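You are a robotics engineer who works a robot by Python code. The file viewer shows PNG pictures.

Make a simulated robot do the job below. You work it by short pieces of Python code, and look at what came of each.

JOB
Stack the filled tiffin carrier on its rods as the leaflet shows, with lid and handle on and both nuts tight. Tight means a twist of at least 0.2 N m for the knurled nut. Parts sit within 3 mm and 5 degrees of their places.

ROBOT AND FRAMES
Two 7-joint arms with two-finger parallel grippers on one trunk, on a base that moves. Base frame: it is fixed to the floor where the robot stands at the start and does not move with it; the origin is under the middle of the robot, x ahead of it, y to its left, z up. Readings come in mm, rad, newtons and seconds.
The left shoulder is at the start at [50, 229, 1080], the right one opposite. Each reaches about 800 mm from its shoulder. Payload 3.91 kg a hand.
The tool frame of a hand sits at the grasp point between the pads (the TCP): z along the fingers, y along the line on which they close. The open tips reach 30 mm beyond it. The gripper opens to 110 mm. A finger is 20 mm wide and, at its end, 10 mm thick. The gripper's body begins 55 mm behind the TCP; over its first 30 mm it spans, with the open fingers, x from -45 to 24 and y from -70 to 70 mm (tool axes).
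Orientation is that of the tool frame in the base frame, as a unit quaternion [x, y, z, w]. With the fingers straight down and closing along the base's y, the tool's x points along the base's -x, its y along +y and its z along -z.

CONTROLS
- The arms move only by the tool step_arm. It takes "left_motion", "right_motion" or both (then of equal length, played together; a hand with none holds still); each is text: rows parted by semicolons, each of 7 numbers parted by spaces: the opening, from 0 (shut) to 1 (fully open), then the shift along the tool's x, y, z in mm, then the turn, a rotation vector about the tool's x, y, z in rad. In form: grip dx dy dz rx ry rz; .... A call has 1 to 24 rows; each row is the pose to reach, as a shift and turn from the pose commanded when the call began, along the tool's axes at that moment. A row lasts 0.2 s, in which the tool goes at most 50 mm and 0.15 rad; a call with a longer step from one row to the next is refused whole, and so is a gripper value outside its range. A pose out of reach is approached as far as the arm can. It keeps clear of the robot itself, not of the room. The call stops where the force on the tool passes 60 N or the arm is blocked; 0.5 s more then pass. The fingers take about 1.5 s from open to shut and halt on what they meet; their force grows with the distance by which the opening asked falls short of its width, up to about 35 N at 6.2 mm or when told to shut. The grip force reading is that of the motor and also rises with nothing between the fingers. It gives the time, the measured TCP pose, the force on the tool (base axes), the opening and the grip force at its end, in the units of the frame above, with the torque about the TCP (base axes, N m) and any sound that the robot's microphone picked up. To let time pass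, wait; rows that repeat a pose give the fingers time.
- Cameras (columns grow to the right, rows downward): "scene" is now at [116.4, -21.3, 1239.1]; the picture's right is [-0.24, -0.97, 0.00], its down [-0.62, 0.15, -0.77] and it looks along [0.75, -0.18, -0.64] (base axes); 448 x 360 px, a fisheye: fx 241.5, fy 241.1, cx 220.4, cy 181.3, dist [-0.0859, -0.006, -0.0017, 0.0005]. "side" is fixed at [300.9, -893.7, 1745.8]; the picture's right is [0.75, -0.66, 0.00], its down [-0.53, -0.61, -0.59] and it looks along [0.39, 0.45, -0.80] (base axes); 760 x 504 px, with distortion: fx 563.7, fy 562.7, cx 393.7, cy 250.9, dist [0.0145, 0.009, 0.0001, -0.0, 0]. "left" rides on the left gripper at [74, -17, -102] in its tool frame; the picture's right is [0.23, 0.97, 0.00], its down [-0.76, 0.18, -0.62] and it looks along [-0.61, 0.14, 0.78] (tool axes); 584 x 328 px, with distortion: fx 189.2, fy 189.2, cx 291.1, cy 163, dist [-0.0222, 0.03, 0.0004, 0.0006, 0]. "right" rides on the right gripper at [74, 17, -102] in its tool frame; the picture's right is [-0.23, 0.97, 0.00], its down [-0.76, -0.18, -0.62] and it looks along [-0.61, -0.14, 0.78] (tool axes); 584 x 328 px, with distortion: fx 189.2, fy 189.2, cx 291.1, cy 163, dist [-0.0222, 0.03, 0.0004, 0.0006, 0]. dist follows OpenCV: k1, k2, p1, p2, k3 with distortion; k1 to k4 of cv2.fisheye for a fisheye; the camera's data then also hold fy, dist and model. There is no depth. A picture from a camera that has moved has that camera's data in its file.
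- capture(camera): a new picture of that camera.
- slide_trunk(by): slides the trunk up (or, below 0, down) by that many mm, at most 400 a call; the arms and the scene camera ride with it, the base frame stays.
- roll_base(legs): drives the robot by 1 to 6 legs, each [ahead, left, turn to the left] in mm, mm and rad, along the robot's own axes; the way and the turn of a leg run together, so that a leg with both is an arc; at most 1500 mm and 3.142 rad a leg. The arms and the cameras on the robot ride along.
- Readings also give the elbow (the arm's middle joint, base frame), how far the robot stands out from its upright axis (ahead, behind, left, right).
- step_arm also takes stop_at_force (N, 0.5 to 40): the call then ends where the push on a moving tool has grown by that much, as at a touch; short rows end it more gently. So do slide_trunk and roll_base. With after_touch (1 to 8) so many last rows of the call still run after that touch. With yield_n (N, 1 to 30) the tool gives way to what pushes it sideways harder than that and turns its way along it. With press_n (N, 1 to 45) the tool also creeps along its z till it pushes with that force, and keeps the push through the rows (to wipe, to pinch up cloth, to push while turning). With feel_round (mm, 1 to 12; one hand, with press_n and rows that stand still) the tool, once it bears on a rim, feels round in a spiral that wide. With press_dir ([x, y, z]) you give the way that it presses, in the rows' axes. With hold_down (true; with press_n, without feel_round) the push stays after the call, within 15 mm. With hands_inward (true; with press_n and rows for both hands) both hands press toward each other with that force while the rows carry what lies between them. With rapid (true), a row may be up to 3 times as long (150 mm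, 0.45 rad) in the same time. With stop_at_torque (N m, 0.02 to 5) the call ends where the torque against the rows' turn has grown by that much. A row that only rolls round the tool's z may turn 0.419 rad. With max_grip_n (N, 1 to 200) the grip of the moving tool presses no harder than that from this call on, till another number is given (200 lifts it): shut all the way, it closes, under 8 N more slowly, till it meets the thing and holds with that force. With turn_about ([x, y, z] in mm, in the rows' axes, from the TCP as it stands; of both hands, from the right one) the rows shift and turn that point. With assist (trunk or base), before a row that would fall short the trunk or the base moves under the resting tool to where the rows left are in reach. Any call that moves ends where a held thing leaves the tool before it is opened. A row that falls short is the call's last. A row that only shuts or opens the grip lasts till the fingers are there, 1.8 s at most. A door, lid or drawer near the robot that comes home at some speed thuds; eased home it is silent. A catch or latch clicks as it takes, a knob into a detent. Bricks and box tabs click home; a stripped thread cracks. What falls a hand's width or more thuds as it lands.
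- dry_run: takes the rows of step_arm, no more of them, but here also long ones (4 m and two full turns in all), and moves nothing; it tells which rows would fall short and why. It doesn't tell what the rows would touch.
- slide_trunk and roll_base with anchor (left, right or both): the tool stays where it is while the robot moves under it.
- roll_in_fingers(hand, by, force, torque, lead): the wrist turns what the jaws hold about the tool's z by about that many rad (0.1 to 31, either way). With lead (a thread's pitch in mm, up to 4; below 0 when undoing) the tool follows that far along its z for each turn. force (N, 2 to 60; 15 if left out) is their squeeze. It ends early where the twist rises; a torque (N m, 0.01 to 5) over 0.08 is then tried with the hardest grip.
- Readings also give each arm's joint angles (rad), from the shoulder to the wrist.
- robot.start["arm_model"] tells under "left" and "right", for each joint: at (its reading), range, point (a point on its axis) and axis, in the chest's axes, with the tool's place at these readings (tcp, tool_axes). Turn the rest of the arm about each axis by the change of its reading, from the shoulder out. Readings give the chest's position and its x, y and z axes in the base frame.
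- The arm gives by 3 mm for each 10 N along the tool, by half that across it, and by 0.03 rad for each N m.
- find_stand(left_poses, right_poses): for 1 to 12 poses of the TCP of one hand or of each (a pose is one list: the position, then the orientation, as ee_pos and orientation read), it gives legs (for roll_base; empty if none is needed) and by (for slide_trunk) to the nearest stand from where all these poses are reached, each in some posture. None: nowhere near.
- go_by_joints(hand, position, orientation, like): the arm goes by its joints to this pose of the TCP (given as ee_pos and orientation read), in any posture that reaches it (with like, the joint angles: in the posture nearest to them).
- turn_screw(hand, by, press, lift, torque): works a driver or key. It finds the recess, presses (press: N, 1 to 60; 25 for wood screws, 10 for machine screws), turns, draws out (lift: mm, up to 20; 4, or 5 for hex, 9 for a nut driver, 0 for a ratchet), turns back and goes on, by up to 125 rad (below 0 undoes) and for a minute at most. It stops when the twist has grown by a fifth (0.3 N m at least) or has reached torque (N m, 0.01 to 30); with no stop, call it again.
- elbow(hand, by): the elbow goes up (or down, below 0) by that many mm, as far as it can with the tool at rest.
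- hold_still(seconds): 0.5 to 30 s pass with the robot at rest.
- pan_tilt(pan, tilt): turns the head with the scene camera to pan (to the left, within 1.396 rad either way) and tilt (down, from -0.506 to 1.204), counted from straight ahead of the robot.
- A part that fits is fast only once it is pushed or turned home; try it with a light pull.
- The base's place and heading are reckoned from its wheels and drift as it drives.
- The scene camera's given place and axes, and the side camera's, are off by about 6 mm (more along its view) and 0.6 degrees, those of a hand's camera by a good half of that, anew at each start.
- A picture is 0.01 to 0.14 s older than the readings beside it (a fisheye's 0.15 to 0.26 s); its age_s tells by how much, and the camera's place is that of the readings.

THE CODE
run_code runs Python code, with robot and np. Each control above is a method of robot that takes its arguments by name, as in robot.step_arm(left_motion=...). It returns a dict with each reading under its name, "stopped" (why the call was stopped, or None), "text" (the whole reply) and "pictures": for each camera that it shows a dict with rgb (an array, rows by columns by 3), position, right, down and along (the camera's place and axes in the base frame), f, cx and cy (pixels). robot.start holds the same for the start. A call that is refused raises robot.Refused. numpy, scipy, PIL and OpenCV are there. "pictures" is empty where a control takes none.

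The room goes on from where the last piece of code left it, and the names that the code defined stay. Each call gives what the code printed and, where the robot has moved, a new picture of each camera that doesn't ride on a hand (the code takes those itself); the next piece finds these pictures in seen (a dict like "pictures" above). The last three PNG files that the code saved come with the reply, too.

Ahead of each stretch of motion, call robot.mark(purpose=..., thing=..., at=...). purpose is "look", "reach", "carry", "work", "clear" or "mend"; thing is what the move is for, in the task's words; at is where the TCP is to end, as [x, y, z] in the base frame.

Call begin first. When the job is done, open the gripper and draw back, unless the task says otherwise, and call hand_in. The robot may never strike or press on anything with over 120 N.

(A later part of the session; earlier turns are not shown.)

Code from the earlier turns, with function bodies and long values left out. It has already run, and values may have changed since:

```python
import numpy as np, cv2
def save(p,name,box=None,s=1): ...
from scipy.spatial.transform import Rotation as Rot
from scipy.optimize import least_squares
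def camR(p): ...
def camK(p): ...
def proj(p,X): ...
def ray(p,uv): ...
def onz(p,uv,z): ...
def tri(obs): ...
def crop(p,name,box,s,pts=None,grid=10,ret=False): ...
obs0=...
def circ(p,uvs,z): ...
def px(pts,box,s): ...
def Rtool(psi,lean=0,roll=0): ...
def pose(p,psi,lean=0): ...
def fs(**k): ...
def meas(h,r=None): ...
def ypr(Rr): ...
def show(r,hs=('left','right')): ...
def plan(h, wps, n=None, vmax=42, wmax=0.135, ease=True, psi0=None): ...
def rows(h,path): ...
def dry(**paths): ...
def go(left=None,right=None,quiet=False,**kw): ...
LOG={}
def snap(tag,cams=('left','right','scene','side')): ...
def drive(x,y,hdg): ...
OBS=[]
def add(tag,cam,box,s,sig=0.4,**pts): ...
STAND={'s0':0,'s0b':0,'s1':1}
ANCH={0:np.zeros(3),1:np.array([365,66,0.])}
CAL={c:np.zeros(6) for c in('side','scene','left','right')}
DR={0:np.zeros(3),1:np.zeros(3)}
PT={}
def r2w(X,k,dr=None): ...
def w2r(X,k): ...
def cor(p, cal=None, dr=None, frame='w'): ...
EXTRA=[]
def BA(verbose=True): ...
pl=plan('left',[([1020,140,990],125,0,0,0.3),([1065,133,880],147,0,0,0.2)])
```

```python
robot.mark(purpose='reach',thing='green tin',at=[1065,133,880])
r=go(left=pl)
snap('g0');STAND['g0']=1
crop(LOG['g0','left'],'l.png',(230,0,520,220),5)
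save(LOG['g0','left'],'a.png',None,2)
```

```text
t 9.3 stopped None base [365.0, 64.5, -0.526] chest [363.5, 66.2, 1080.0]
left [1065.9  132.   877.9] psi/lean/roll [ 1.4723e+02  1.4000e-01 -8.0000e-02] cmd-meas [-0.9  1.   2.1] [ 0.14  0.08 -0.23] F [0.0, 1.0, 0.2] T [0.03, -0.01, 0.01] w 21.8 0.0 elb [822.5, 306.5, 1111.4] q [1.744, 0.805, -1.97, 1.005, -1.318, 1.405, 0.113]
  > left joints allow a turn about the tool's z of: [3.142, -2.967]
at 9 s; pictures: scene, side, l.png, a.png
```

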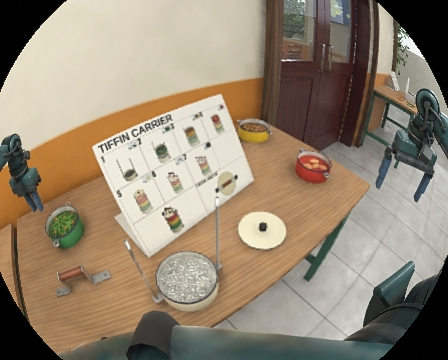

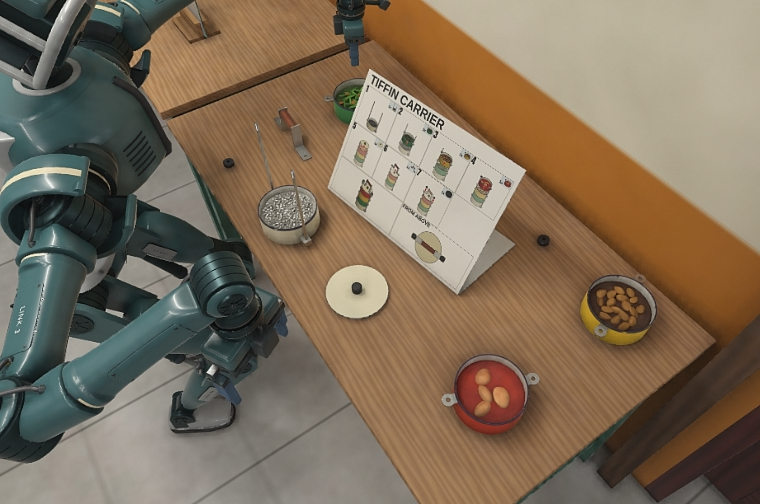

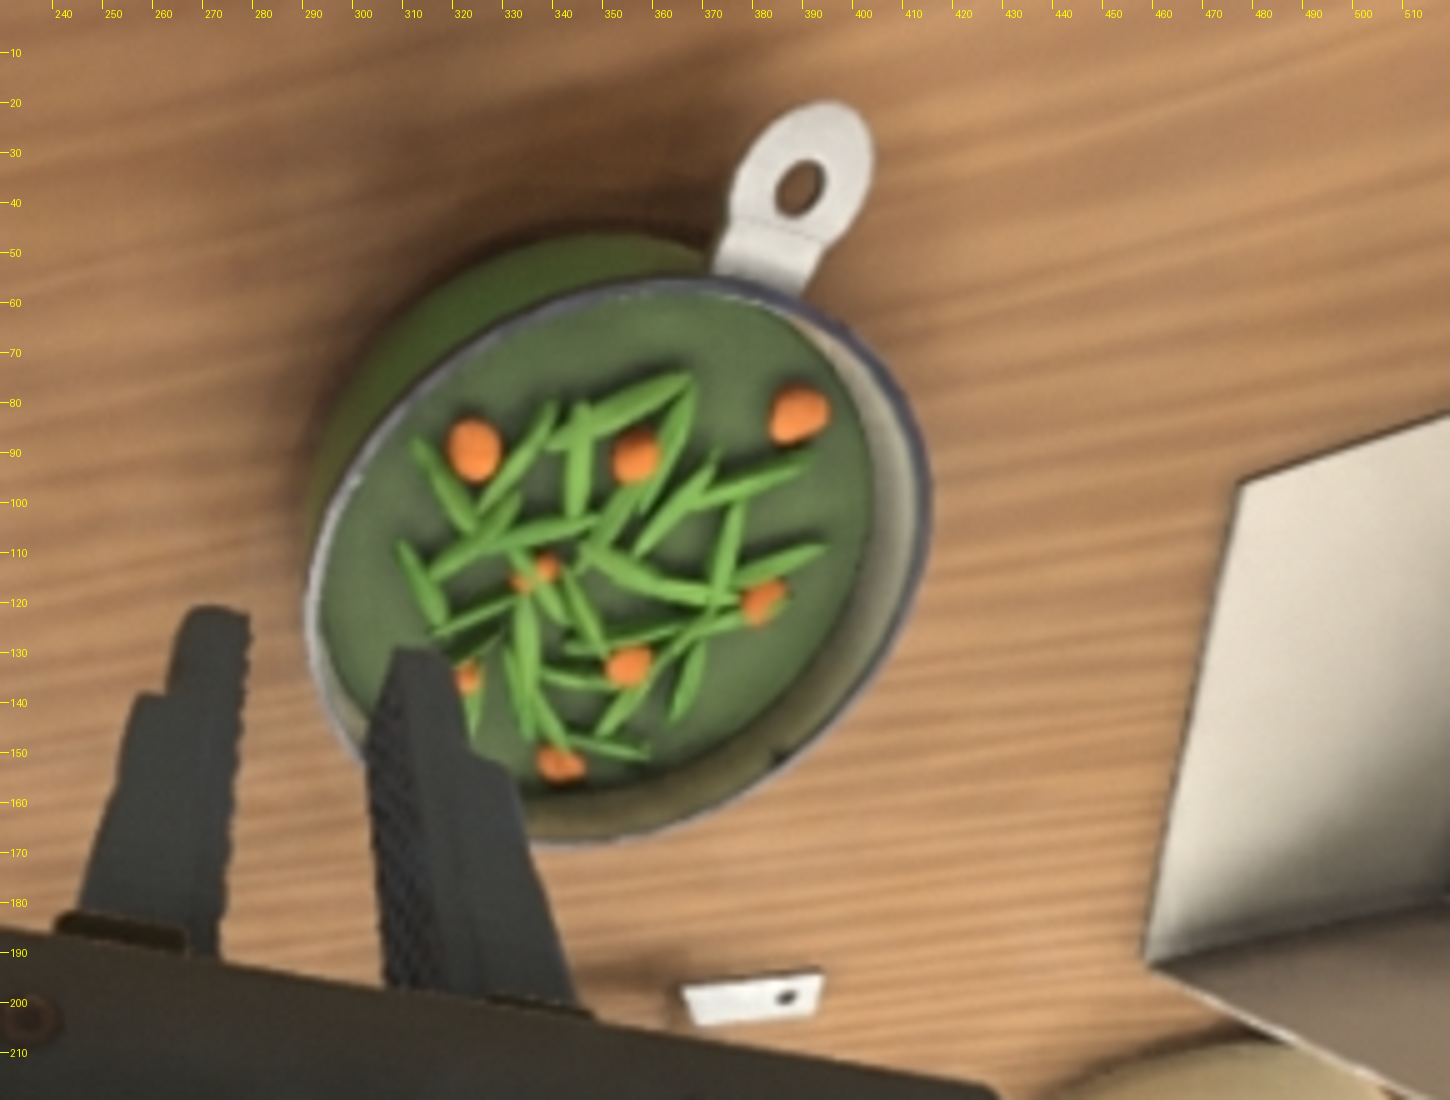

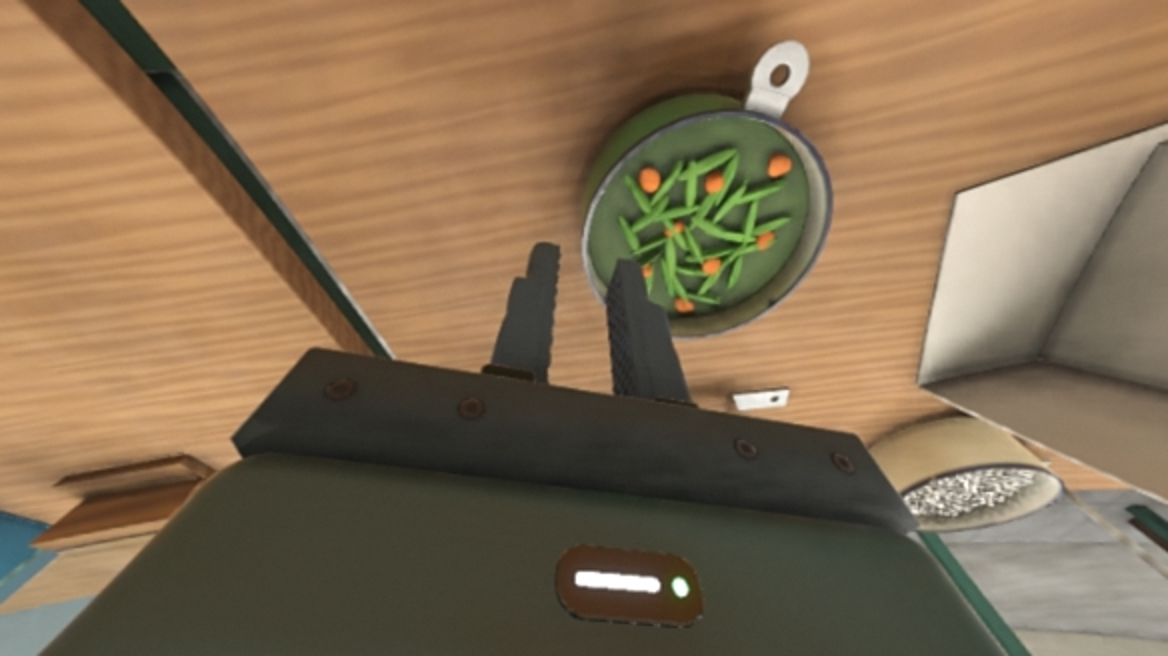

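```python
add('g0','left',(230,0),5,0.3,gF=(800,188),hR=(786,998),c1=(799,415),c2=(475,450),c3=(637,461),c4=(763,602),c5=(629,665))
add('g0','left',(230,0),5,0.8,leafBack=(1240,484),leafBL=(1146,963))
add('s1','left',(150,0),10,0.3,c1=(364,305),c2=(499,714),c3=(460,517),c4=(600,287),c5=(717,480))
s=BA()
for k in ['gF','gN','c1','c2','c3','c4','c5','hR','hL','rodLtop','rodRtop','nut1']: print(k,w2r(PT[k],1).round(1))
def fitcirc(views,x0,fix=None):
    # horizontal circle (cx,cy,z,r) from several views
    def f(q):
        q=q.copy()
        if fix: 
            for i,v in fix.items(): q[i]=v
        return np.concatenate([np.linalg.norm(onz(p,uv,q[2])[:,:2]-q[:2],axis=1)-q[3] for p,uv in views])
    s=least_squares(f,np.array(x0,float));q=s.x
    if fix:
        for i,v in fix.items(): q[i]=v
    return q.round(2),s.fun.round(1)
A=cor(LOG['s1','left'],frame=1);B=cor(LOG['g0','left'],frame=1)
rimA=px([(490,97),(330,152),(221,390),(272,625),(450,826),(680,914),(870,840),(953,640),(905,420),(750,207)],(150,0),10)
rimB=px([(700,283),(560,303),(420,385),(345,490),(311,610),(335,720),(580,847),(720,806),(850,700),(926,500),(880,368)],(230,0),5)
q,e=fitcirc([(A,rimA),(B,rimB)],[1030,78,793,65]);print(q,e)
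foodA=px([(400,165),(290,400),(335,600),(490,780),(620,860),(720,880)],(150,0),10)
foodB=px([(820,345),(875,490),(850,630),(760,735),(650,782),(570,795)],(230,0),5)
print(fitcirc([(A,foodA),(B,foodB)],[1030,78,775,63],fix={0:q[0],1:q[1],3:q[3]-1.5}))
print(fitcirc([(A,foodA),(B,foodB)],[1030,78,775,63],fix={0:q[0],1:q[1]}))
print(onz(B,px([(775,195),(825,182),(810,159),(790,218),(730,195),(873,160)],(230,0),5),w2r(PT['gF'],1)[2]))
```

```text
side [-0.1  1.5 -5.4] [-0.24  0.18 -0.13]
scene [ 1.6  5.2 -4.6] [ 0.66  0.38 -0.15]
left [-1.  -0.3 -2.6] [ 0.09  0.06 -0.09]
right [ 1.2 -1.6 -2. ] [0.28 0.3  0.15]
drift 1 [-2.2 -3. ] 0.47
cost 21.20624850357199 83
[]
gF [1096.7   33.8  787.6]
gN [963.3 121.2 787.6]
c1 [1054.5   31.8  779.5]
c2 [1070.1   95.7  780.7]
c3 [1056.9   64.4  781.3]
c4 [1013.6   40.9  779.1]
c5 [1008.3   72.7  780.7]
hR [816.   28.4 740.9]
hL [847.1 185.5 740.9]
rodLtop [674.7 -43.  975.9]
rodRtop [ 651.2 -202.   975.8]
nut1 [655.7 128.5 752. ]
[1030.52   77.58  794.29   64.03] [ 0.5 -0.4 -0.2  0.9 -1.3 -0.7 -0.5 -0.1 -0.7  0.3 -0.   0.2  0.7 -0.
  0.4  0.3  1.2  0.2 -0.7 -0.3  0. ]
(array([1030.52,   77.58,  776.69,   62.53]), array([-1.6, -2.1, -1.9, -4.5, -2.2, -0.6, -0.4, -0.5,  3.2,  4.3,  0.5,
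       -0.8]))
(array([1030.52,   77.58,  781.42,   59.6 ]), array([ 0.6, -1.2, -1.5, -3.9, -1.1,  1. ,  2. ,  0.3,  2.8,  3.2, -0.6,
       -1.6]))
[[1097.09827146   37.87114898  787.64330488]
 [1096.0954855    29.86776021  787.64330488]
 [1100.32653916   32.23214273  787.64330488]
 [1092.72923291   35.5374564   787.64330488]
 [1099.73660223   45.10659907  787.64330488]
 [1096.51422263   22.39300611  787.64330488]]
at 9 s; pictures: none, as the robot has not moved
```

```python
def ring(c,z,r,n=60): 
    a=np.linspace(0,2*np.pi,n,endpoint=False);return np.c_[c[0]+r*np.cos(a),c[1]+r*np.sin(a),np.full(n,z)]
MOUNT={'left':(np.array([74,-17,-102.]),),'right':(np.array([74,17,-102.]),)}
p0,Q0=meas('left',LOG['g0','left']['r'])
print('mount',Q0.inv().apply(LOG['g0','left']['position']-p0))
w=21.8/2
tips=p0+Q0.apply([[x,y,30] for x in(10,-10) for y in(w,-w,w+10,-w-10)])
pts=np.r_[proj(B,ring(q,q[2],64.0)),proj(B,ring(q,778,62.7)),proj(B,tips)]
crop(B,'a.png',(240,10,430,180),7,pts)
crop(A,'b.png',(150,0,270,100),10,np.r_[proj(A,ring(q,q[2],64.0)),proj(A,ring(q,778,62.7))])
```

```text
mount [  73.6394714   -18.3258484  -101.64232156]
at 9 s; pictures: a.png, b.png
```

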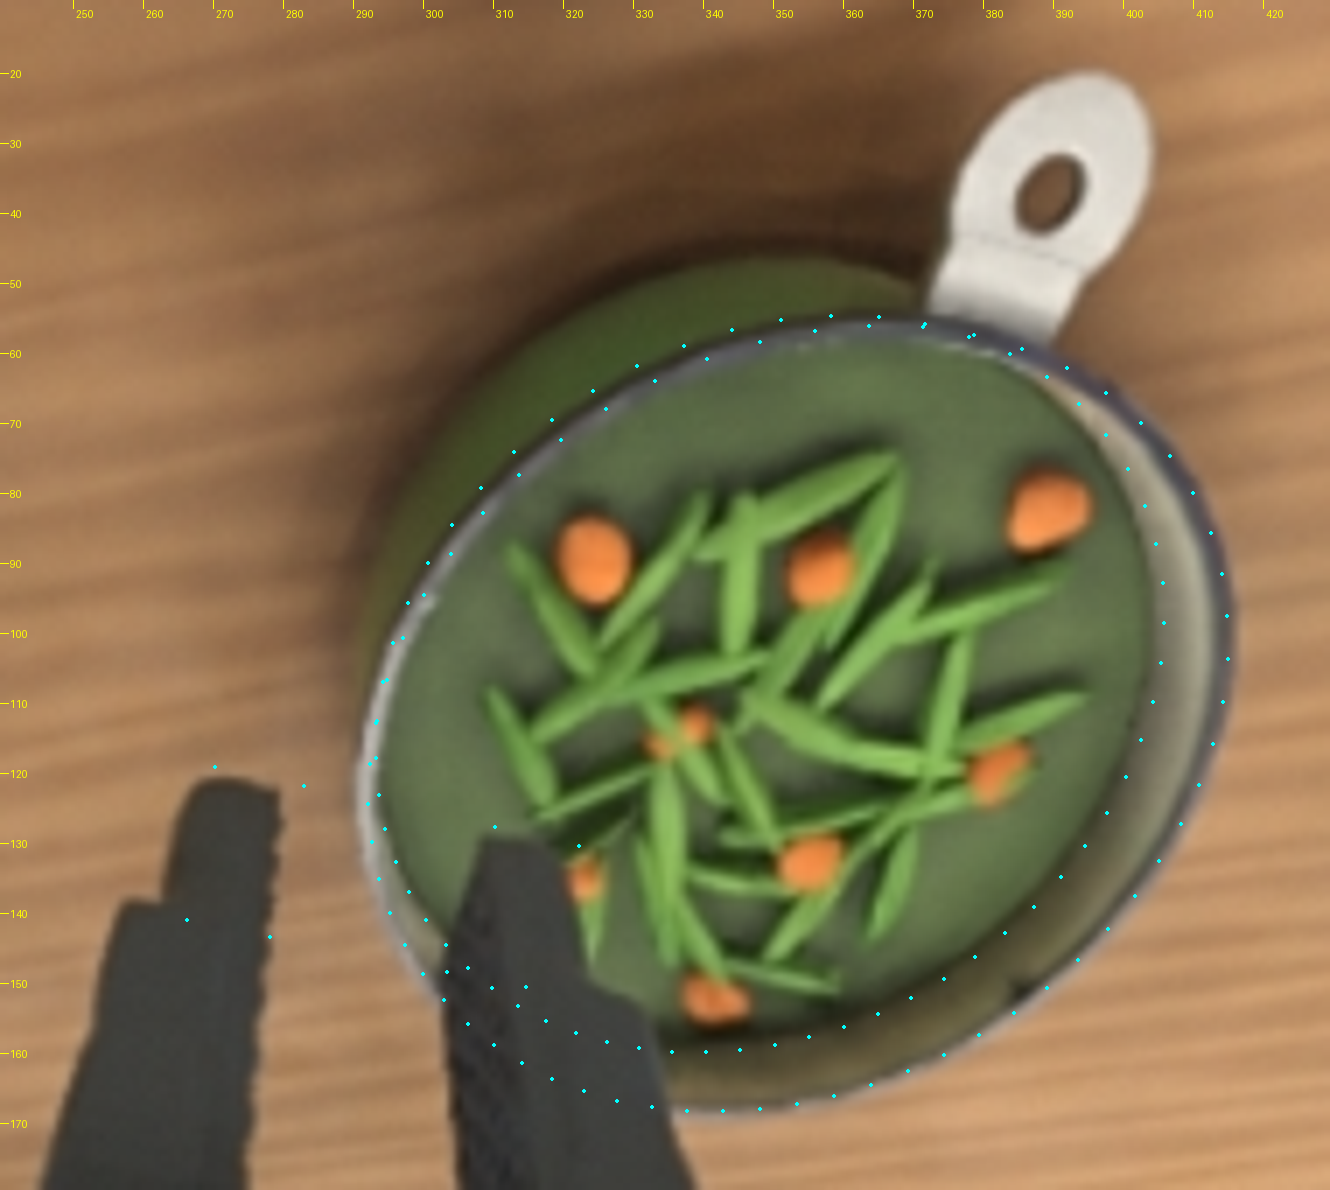

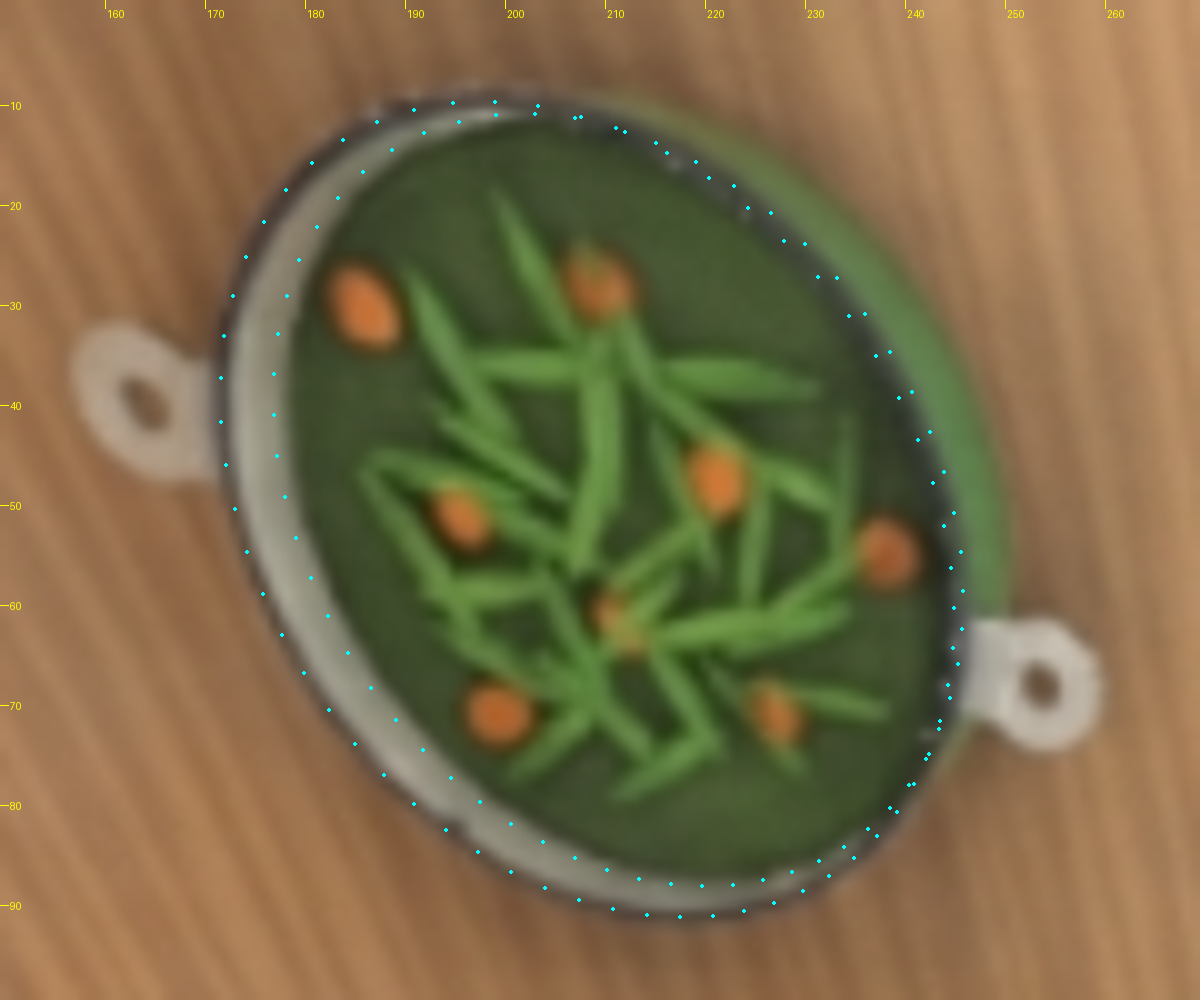

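```python
tgt=[1064.2,131.4,811.5]
robot.mark(purpose='reach',thing='green tin',at=tgt)
pl=plan('left',[(tgt,146.7,0,0,0.2)],vmax=22)
pl+= [(pl[-1][0],pl[-1][1],0.0)]*2
r=go(left=pl)
snap('g1');STAND['g1']=1
crop(LOG['g1','left'],'l.png',(230,0,520,220),5)
```

```text
t 11.7 stopped None base [365.0, 64.5, -0.526] chest [363.7, 66.1, 1080.0]
left [1066.4  131.9  809.9] psi/lean/roll [ 1.4676e+02  1.4000e-01 -8.0000e-02] cmd-meas [-2.2 -0.5  1.6] [ 0.14  0.08 -0.06] F [0.7, -0.7, 1.0] T [-0.02, -0.03, 0.01] w 3.5 35.2 elb [825.9, 294.6, 1080.9] q [1.609, 0.78, -1.969, 0.965, -1.328, 1.281, 0.094]
  > left joints allow a turn about the tool's z of: [2.967, -2.967]
at 12 s; pictures: scene, side, l.png
```

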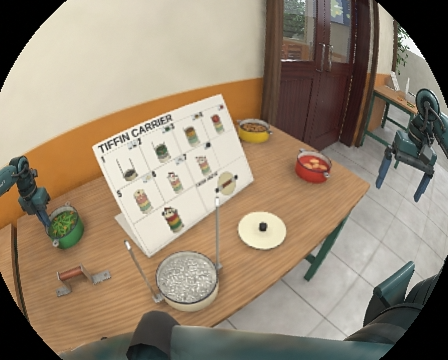

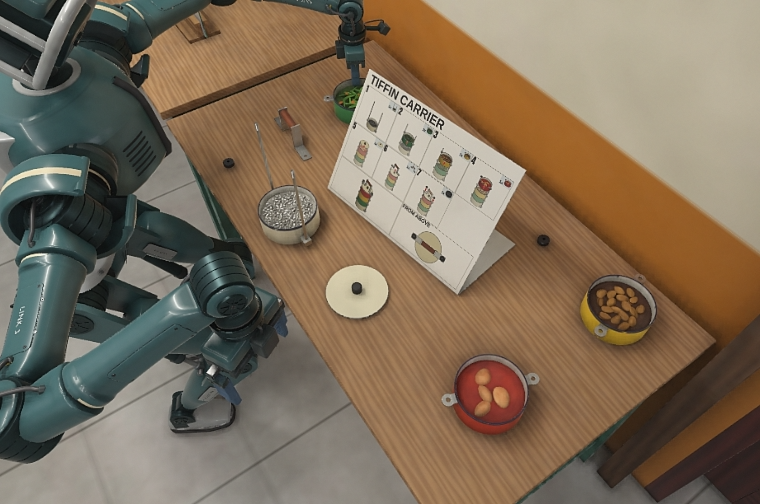

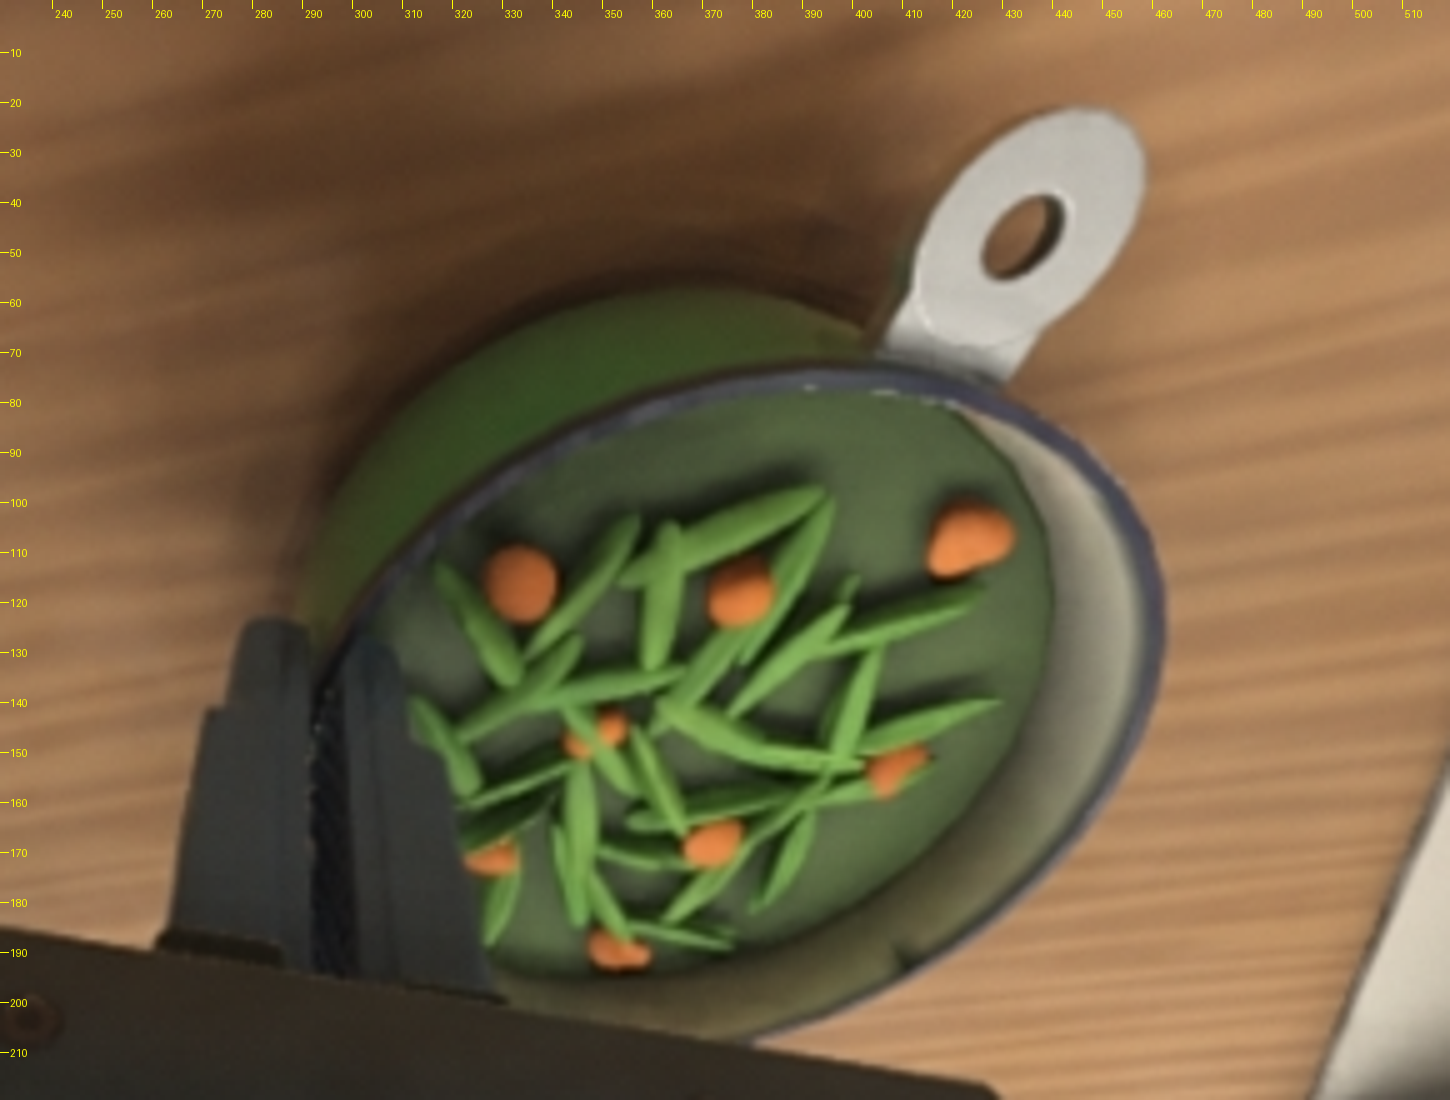

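```python
tgt=[1062,131.4,842]
robot.mark(purpose='carry',thing='green tin',at=tgt)
pl=plan('left',[(tgt,146.7,0,0,0.0)],n=4)
r=go(left=pl)
snap('g2');STAND['g2']=1
crop(LOG['g2','left'],'l.png',(230,0,520,220),5)
```

```text
t 13.0 stopped None base [365.0, 64.5, -0.526] chest [364.0, 66.2, 1080.0]
left [1064.4  131.8  842. ] psi/lean/roll [146.65   0.19   0.18] cmd-meas [-2.4 -0.4  0. ] [-0.04  0.25  0.05] F [-0.4, -0.2, -3.5] T [0.17, -0.13, 0.02] w 3.5 35.0 elb [826.4, 306.1, 1096.9] q [1.674, 0.808, -1.963, 1.018, -1.344, 1.339, 0.119]
  > left joints allow a turn about the tool's z of: [3.142, -2.967]
at 13 s; pictures: scene, side, l.png
```

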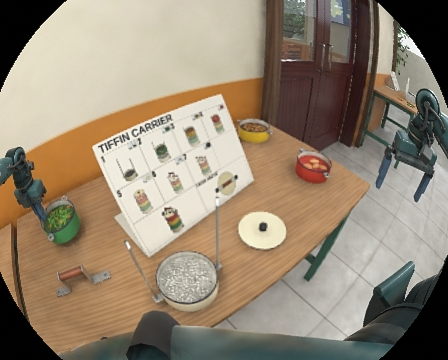

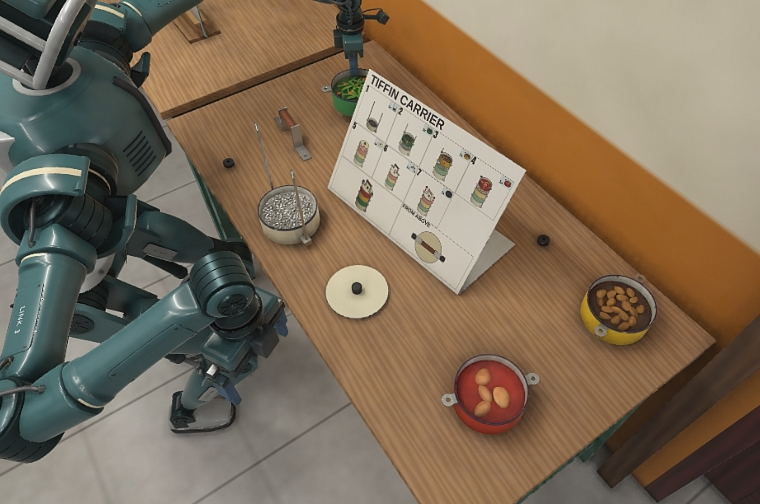

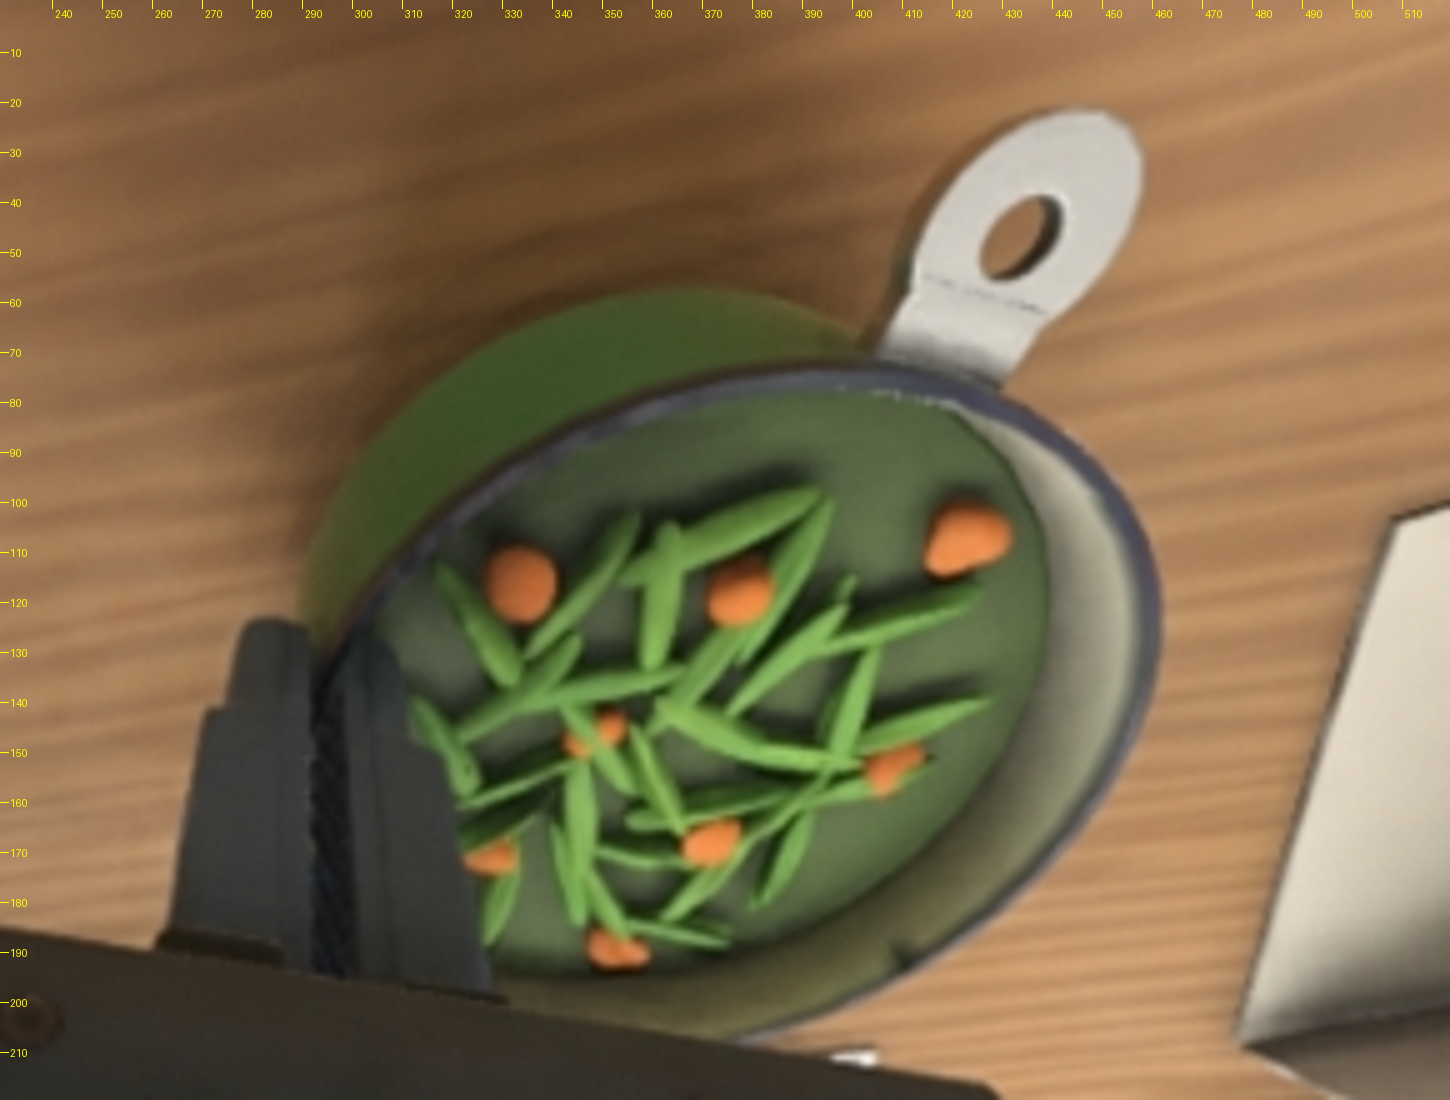

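```python
add('g1','left',(230,0),5,0.4,gF=(1023,238))
tgt=[725,-132,1012]
pl=plan('left',[([1030,125,915],141,0,0,0),([900,85,1035],118,0,0,0),([760,-75,1078],90,0,0,0),([725.5,-130,1062],82,0,0,0),(tgt,81.6,0,0,0)],vmax=32)
print(len(pl)); 
r=robot.dry_run(left_motion=rows('left',pl));print(r['text'])
if 'every row' in r['text']:
    robot.mark(purpose='carry',thing='green tin',at=tgt)
    r=go(left=pl)
    snap('g3');STAND['g3']=1
    crop(LOG['g3','left'],'l.png',(230,0,520,220),5)
    crop(LOG['g3','side'],'a.png',(230,100,330,200),10)
    crop(LOG['g3','scene'],'b.png',(100,160,240,280),9)
```

```text
21
every row is in reach
t 14.3 stopped stopped in row 5 (left hand): the held thing left the tool; the commanded pose is now the measured one base [365.0, 64.5, -0.526] chest [363.4, 66.3, 1080.0]
left [1045.3  126.3  895.6] psi/lean/roll [143.06   0.36  -0.36] cmd-meas [0. 0. 0.] [0. 0. 0.] F [-0.4, 1.1, 0.3] T [0.0, 0.01, 0.0] w 0.0 27.1 elb [817.9, 326.6, 1117.6] q [1.782, 0.869, -1.932, 1.157, -1.358, 1.442, 0.133]
  > left joints allow a turn about the tool's z of: [3.142, -2.793]
  > stopped in row 5 (left hand): the held thing left the tool; the commanded pose is now the measured one
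at 14 s; pictures: scene, side, l.png, a.png, b.png
```

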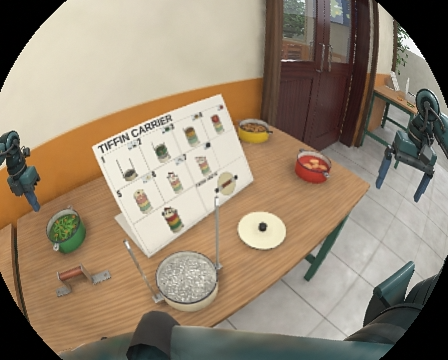

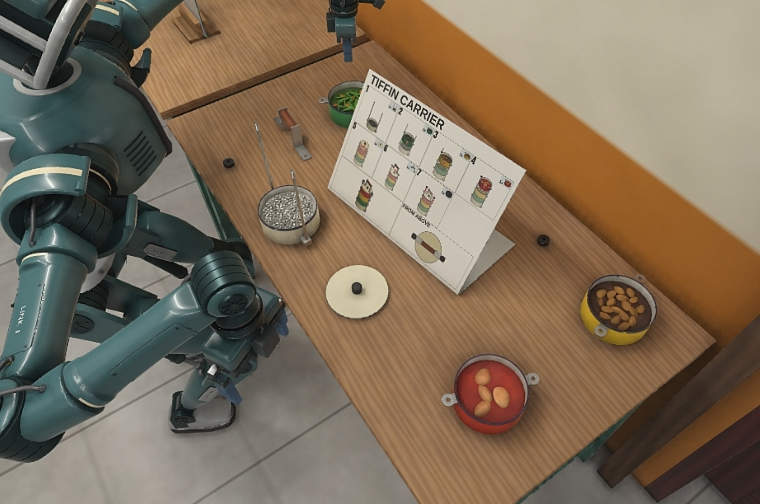

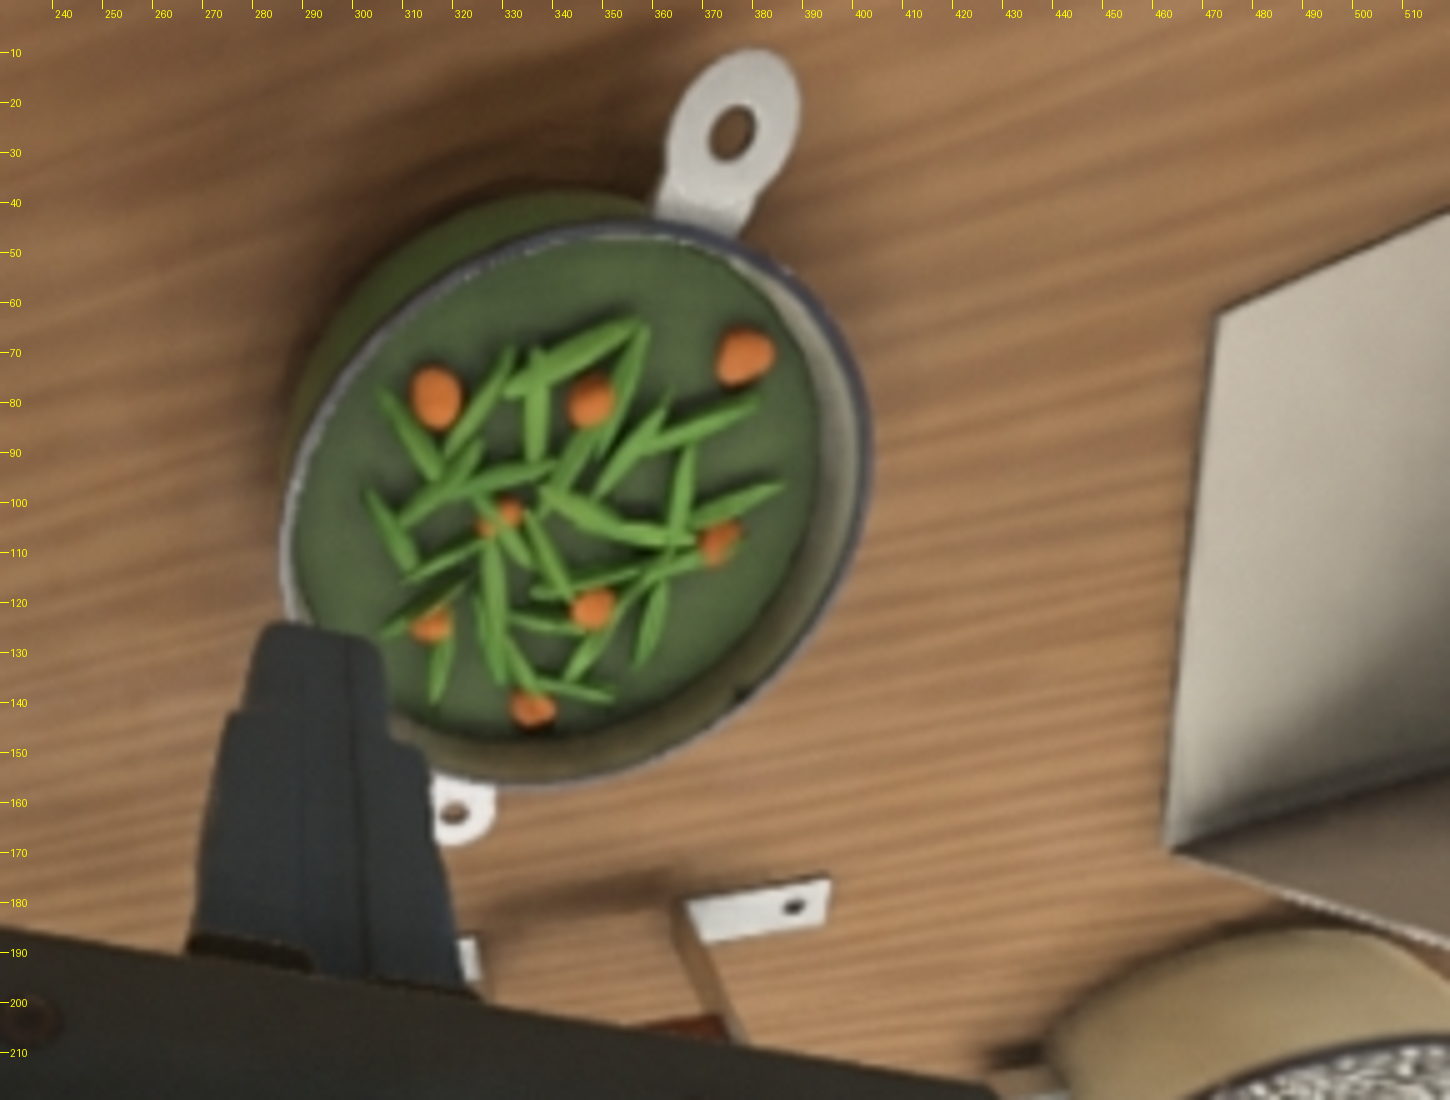

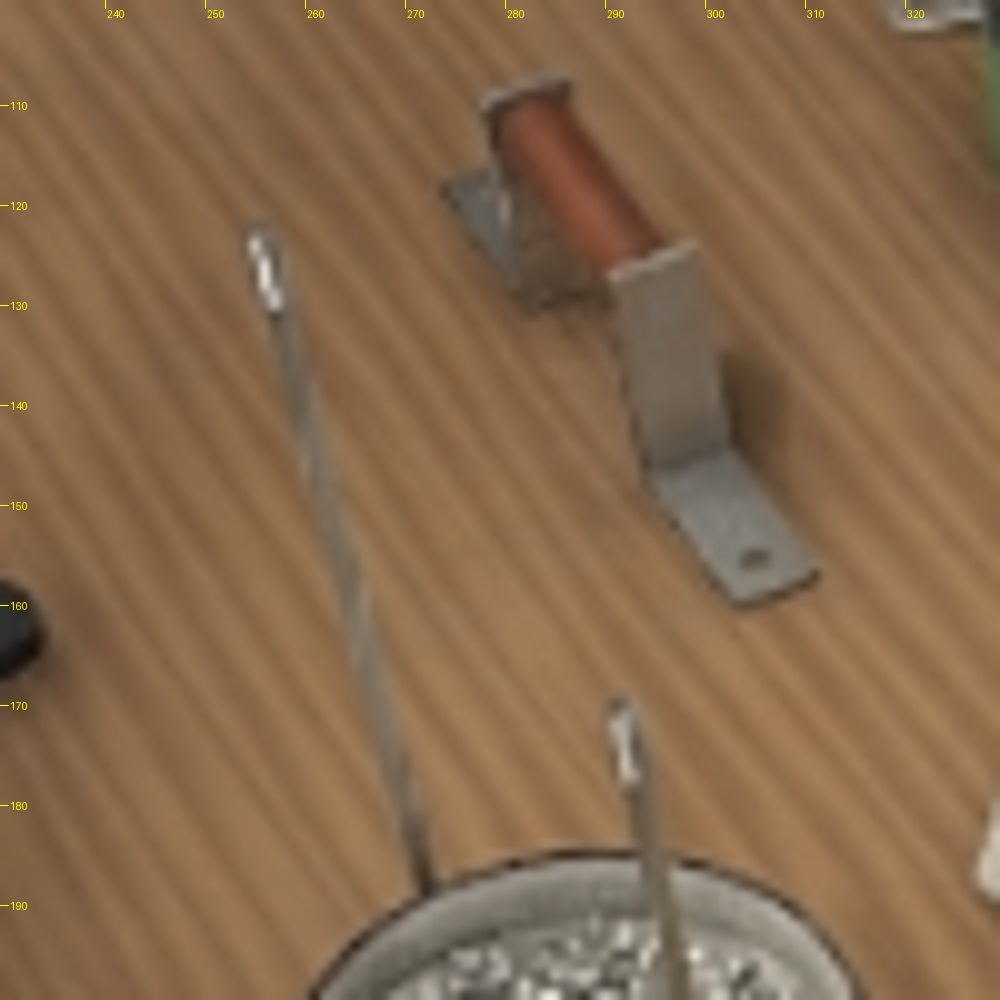

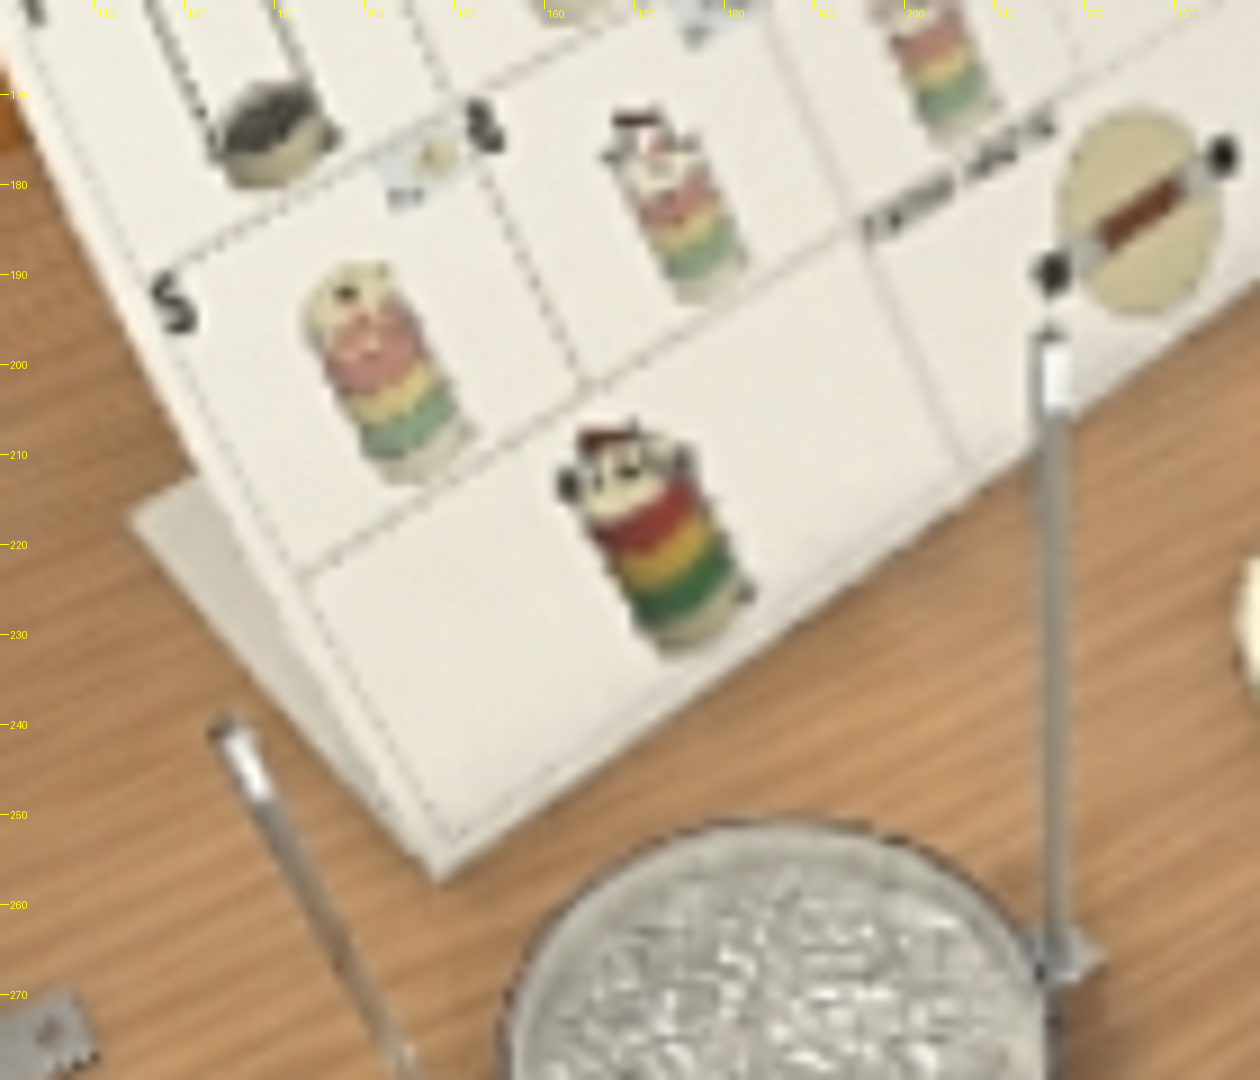

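```python
print([round(g,6) for _,_,g in pl])
print(np.array([p for p,_,_ in pl[:7]]).round(1))
print(r['text'][-600:])
OBS[:]=[o for o in OBS if o[0]!='g1']
add('g3','left',(230,0),5,0.3,hR=(794,907))
add('g3','left',(230,0),5,0.8,leafBack=(1217,317),leafBL=(1166,852))
s=BA(False)
B3=cor(LOG['g3','left'],frame=1)
zE=w2r(PT['gF'],1)[2]
H=onz(B3,px([(733,133),(454,813)],(230,0),5),zE);print(H,H.mean(0),np.linalg.norm(H[0]-H[1]),np.degrees(np.arctan2(*(H[0]-H[1])[1::-1])))
# slip between g1 and g2
a=cv2.cvtColor(LOG['g1','left']['rgb'],cv2.COLOR_RGB2GRAY);b=cv2.cvtColor(LOG['g2','left']['rgb'],cv2.COLOR_RGB2GRAY)
p=px([(521,583),(741,593),(970,540),(897,769),(712,843),(617,948),(1023,238),(905,957)],(230,0),5).astype(np.float32)
n,st,_=cv2.calcOpticalFlowPyrLK(a,b,p,None,winSize=(19,19),maxLevel=0);print((n-p).round(2))
crop(LOG['g1','left'],'a.png',(255,100,335,200),12)
crop(LOG['g1','side'],'b.png',(320,20,400,130),10)
crop(LOG['g3','side'],'c.png',(300,10,400,140),9)
```

```text
[0.0, 0.0, 0.0, 0.0, 0.0, 0.0, 0.0, 0.0, 0.0, 0.0, 0.0, 0.0, 0.0, 0.0, 0.0, 0.0, 0.0, 0.0, 0.0, 0.0, 0.0]
[[1059.1  131.   851.1]
 [1051.5  129.7  871.9]
 [1038.4  126.9  900.6]
 [1021.7  123.1  927.3]
 [1002.2  118.6  951.8]
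 [ 980.8  113.2  974.6]
 [ 958.   106.8  995.7]]
dth: 109.8
right_gripper_force: 0.0
right_joint angles: [1.943, 1.696, -1.532, 1.993, -1.44, 1.96, -2.157]
right_elbow: [120.8, -416.1, 1074.2]
left joints allow a turn about the tool's z of: [3.142, -2.793]
trunk travel left (down, up): [-300.0, 203.0]
robot x, y, heading: [365.0, 64.5, -0.526]
stands out: [656.0, 295.0, 520.0, 595.0]
chest position: [363.4, 66.3, 1080.0]
chest axes: [[0.8629, -0.5054, 0.0004], [0.5054, 0.8629, 0.0001], [-0.0004, 0.0001, 1.0]]
head pan, tilt: [-0.241, 0.696]
stopped in row 5 (left hand): the held thing left the tool; the commanded pose is now the measured one
[[1076.14801946   29.91684133  787.61825915]
 [ 946.33772411  126.43453677  787.61825915]] [1011.24287178   78.17568905  787.61825915] 161.76024947403013 -36.63186593134193
[[ 0.02  0.  ]
 [-0.24 -0.07]
 [-0.36 -0.17]
 [-0.28 -0.31]
 [-0.21 -0.35]
 [-0.17 -0.27]
 [-0.32  0.24]
 [-0.53 -0.56]]
at 14 s; pictures: a.png, b.png, c.png
```

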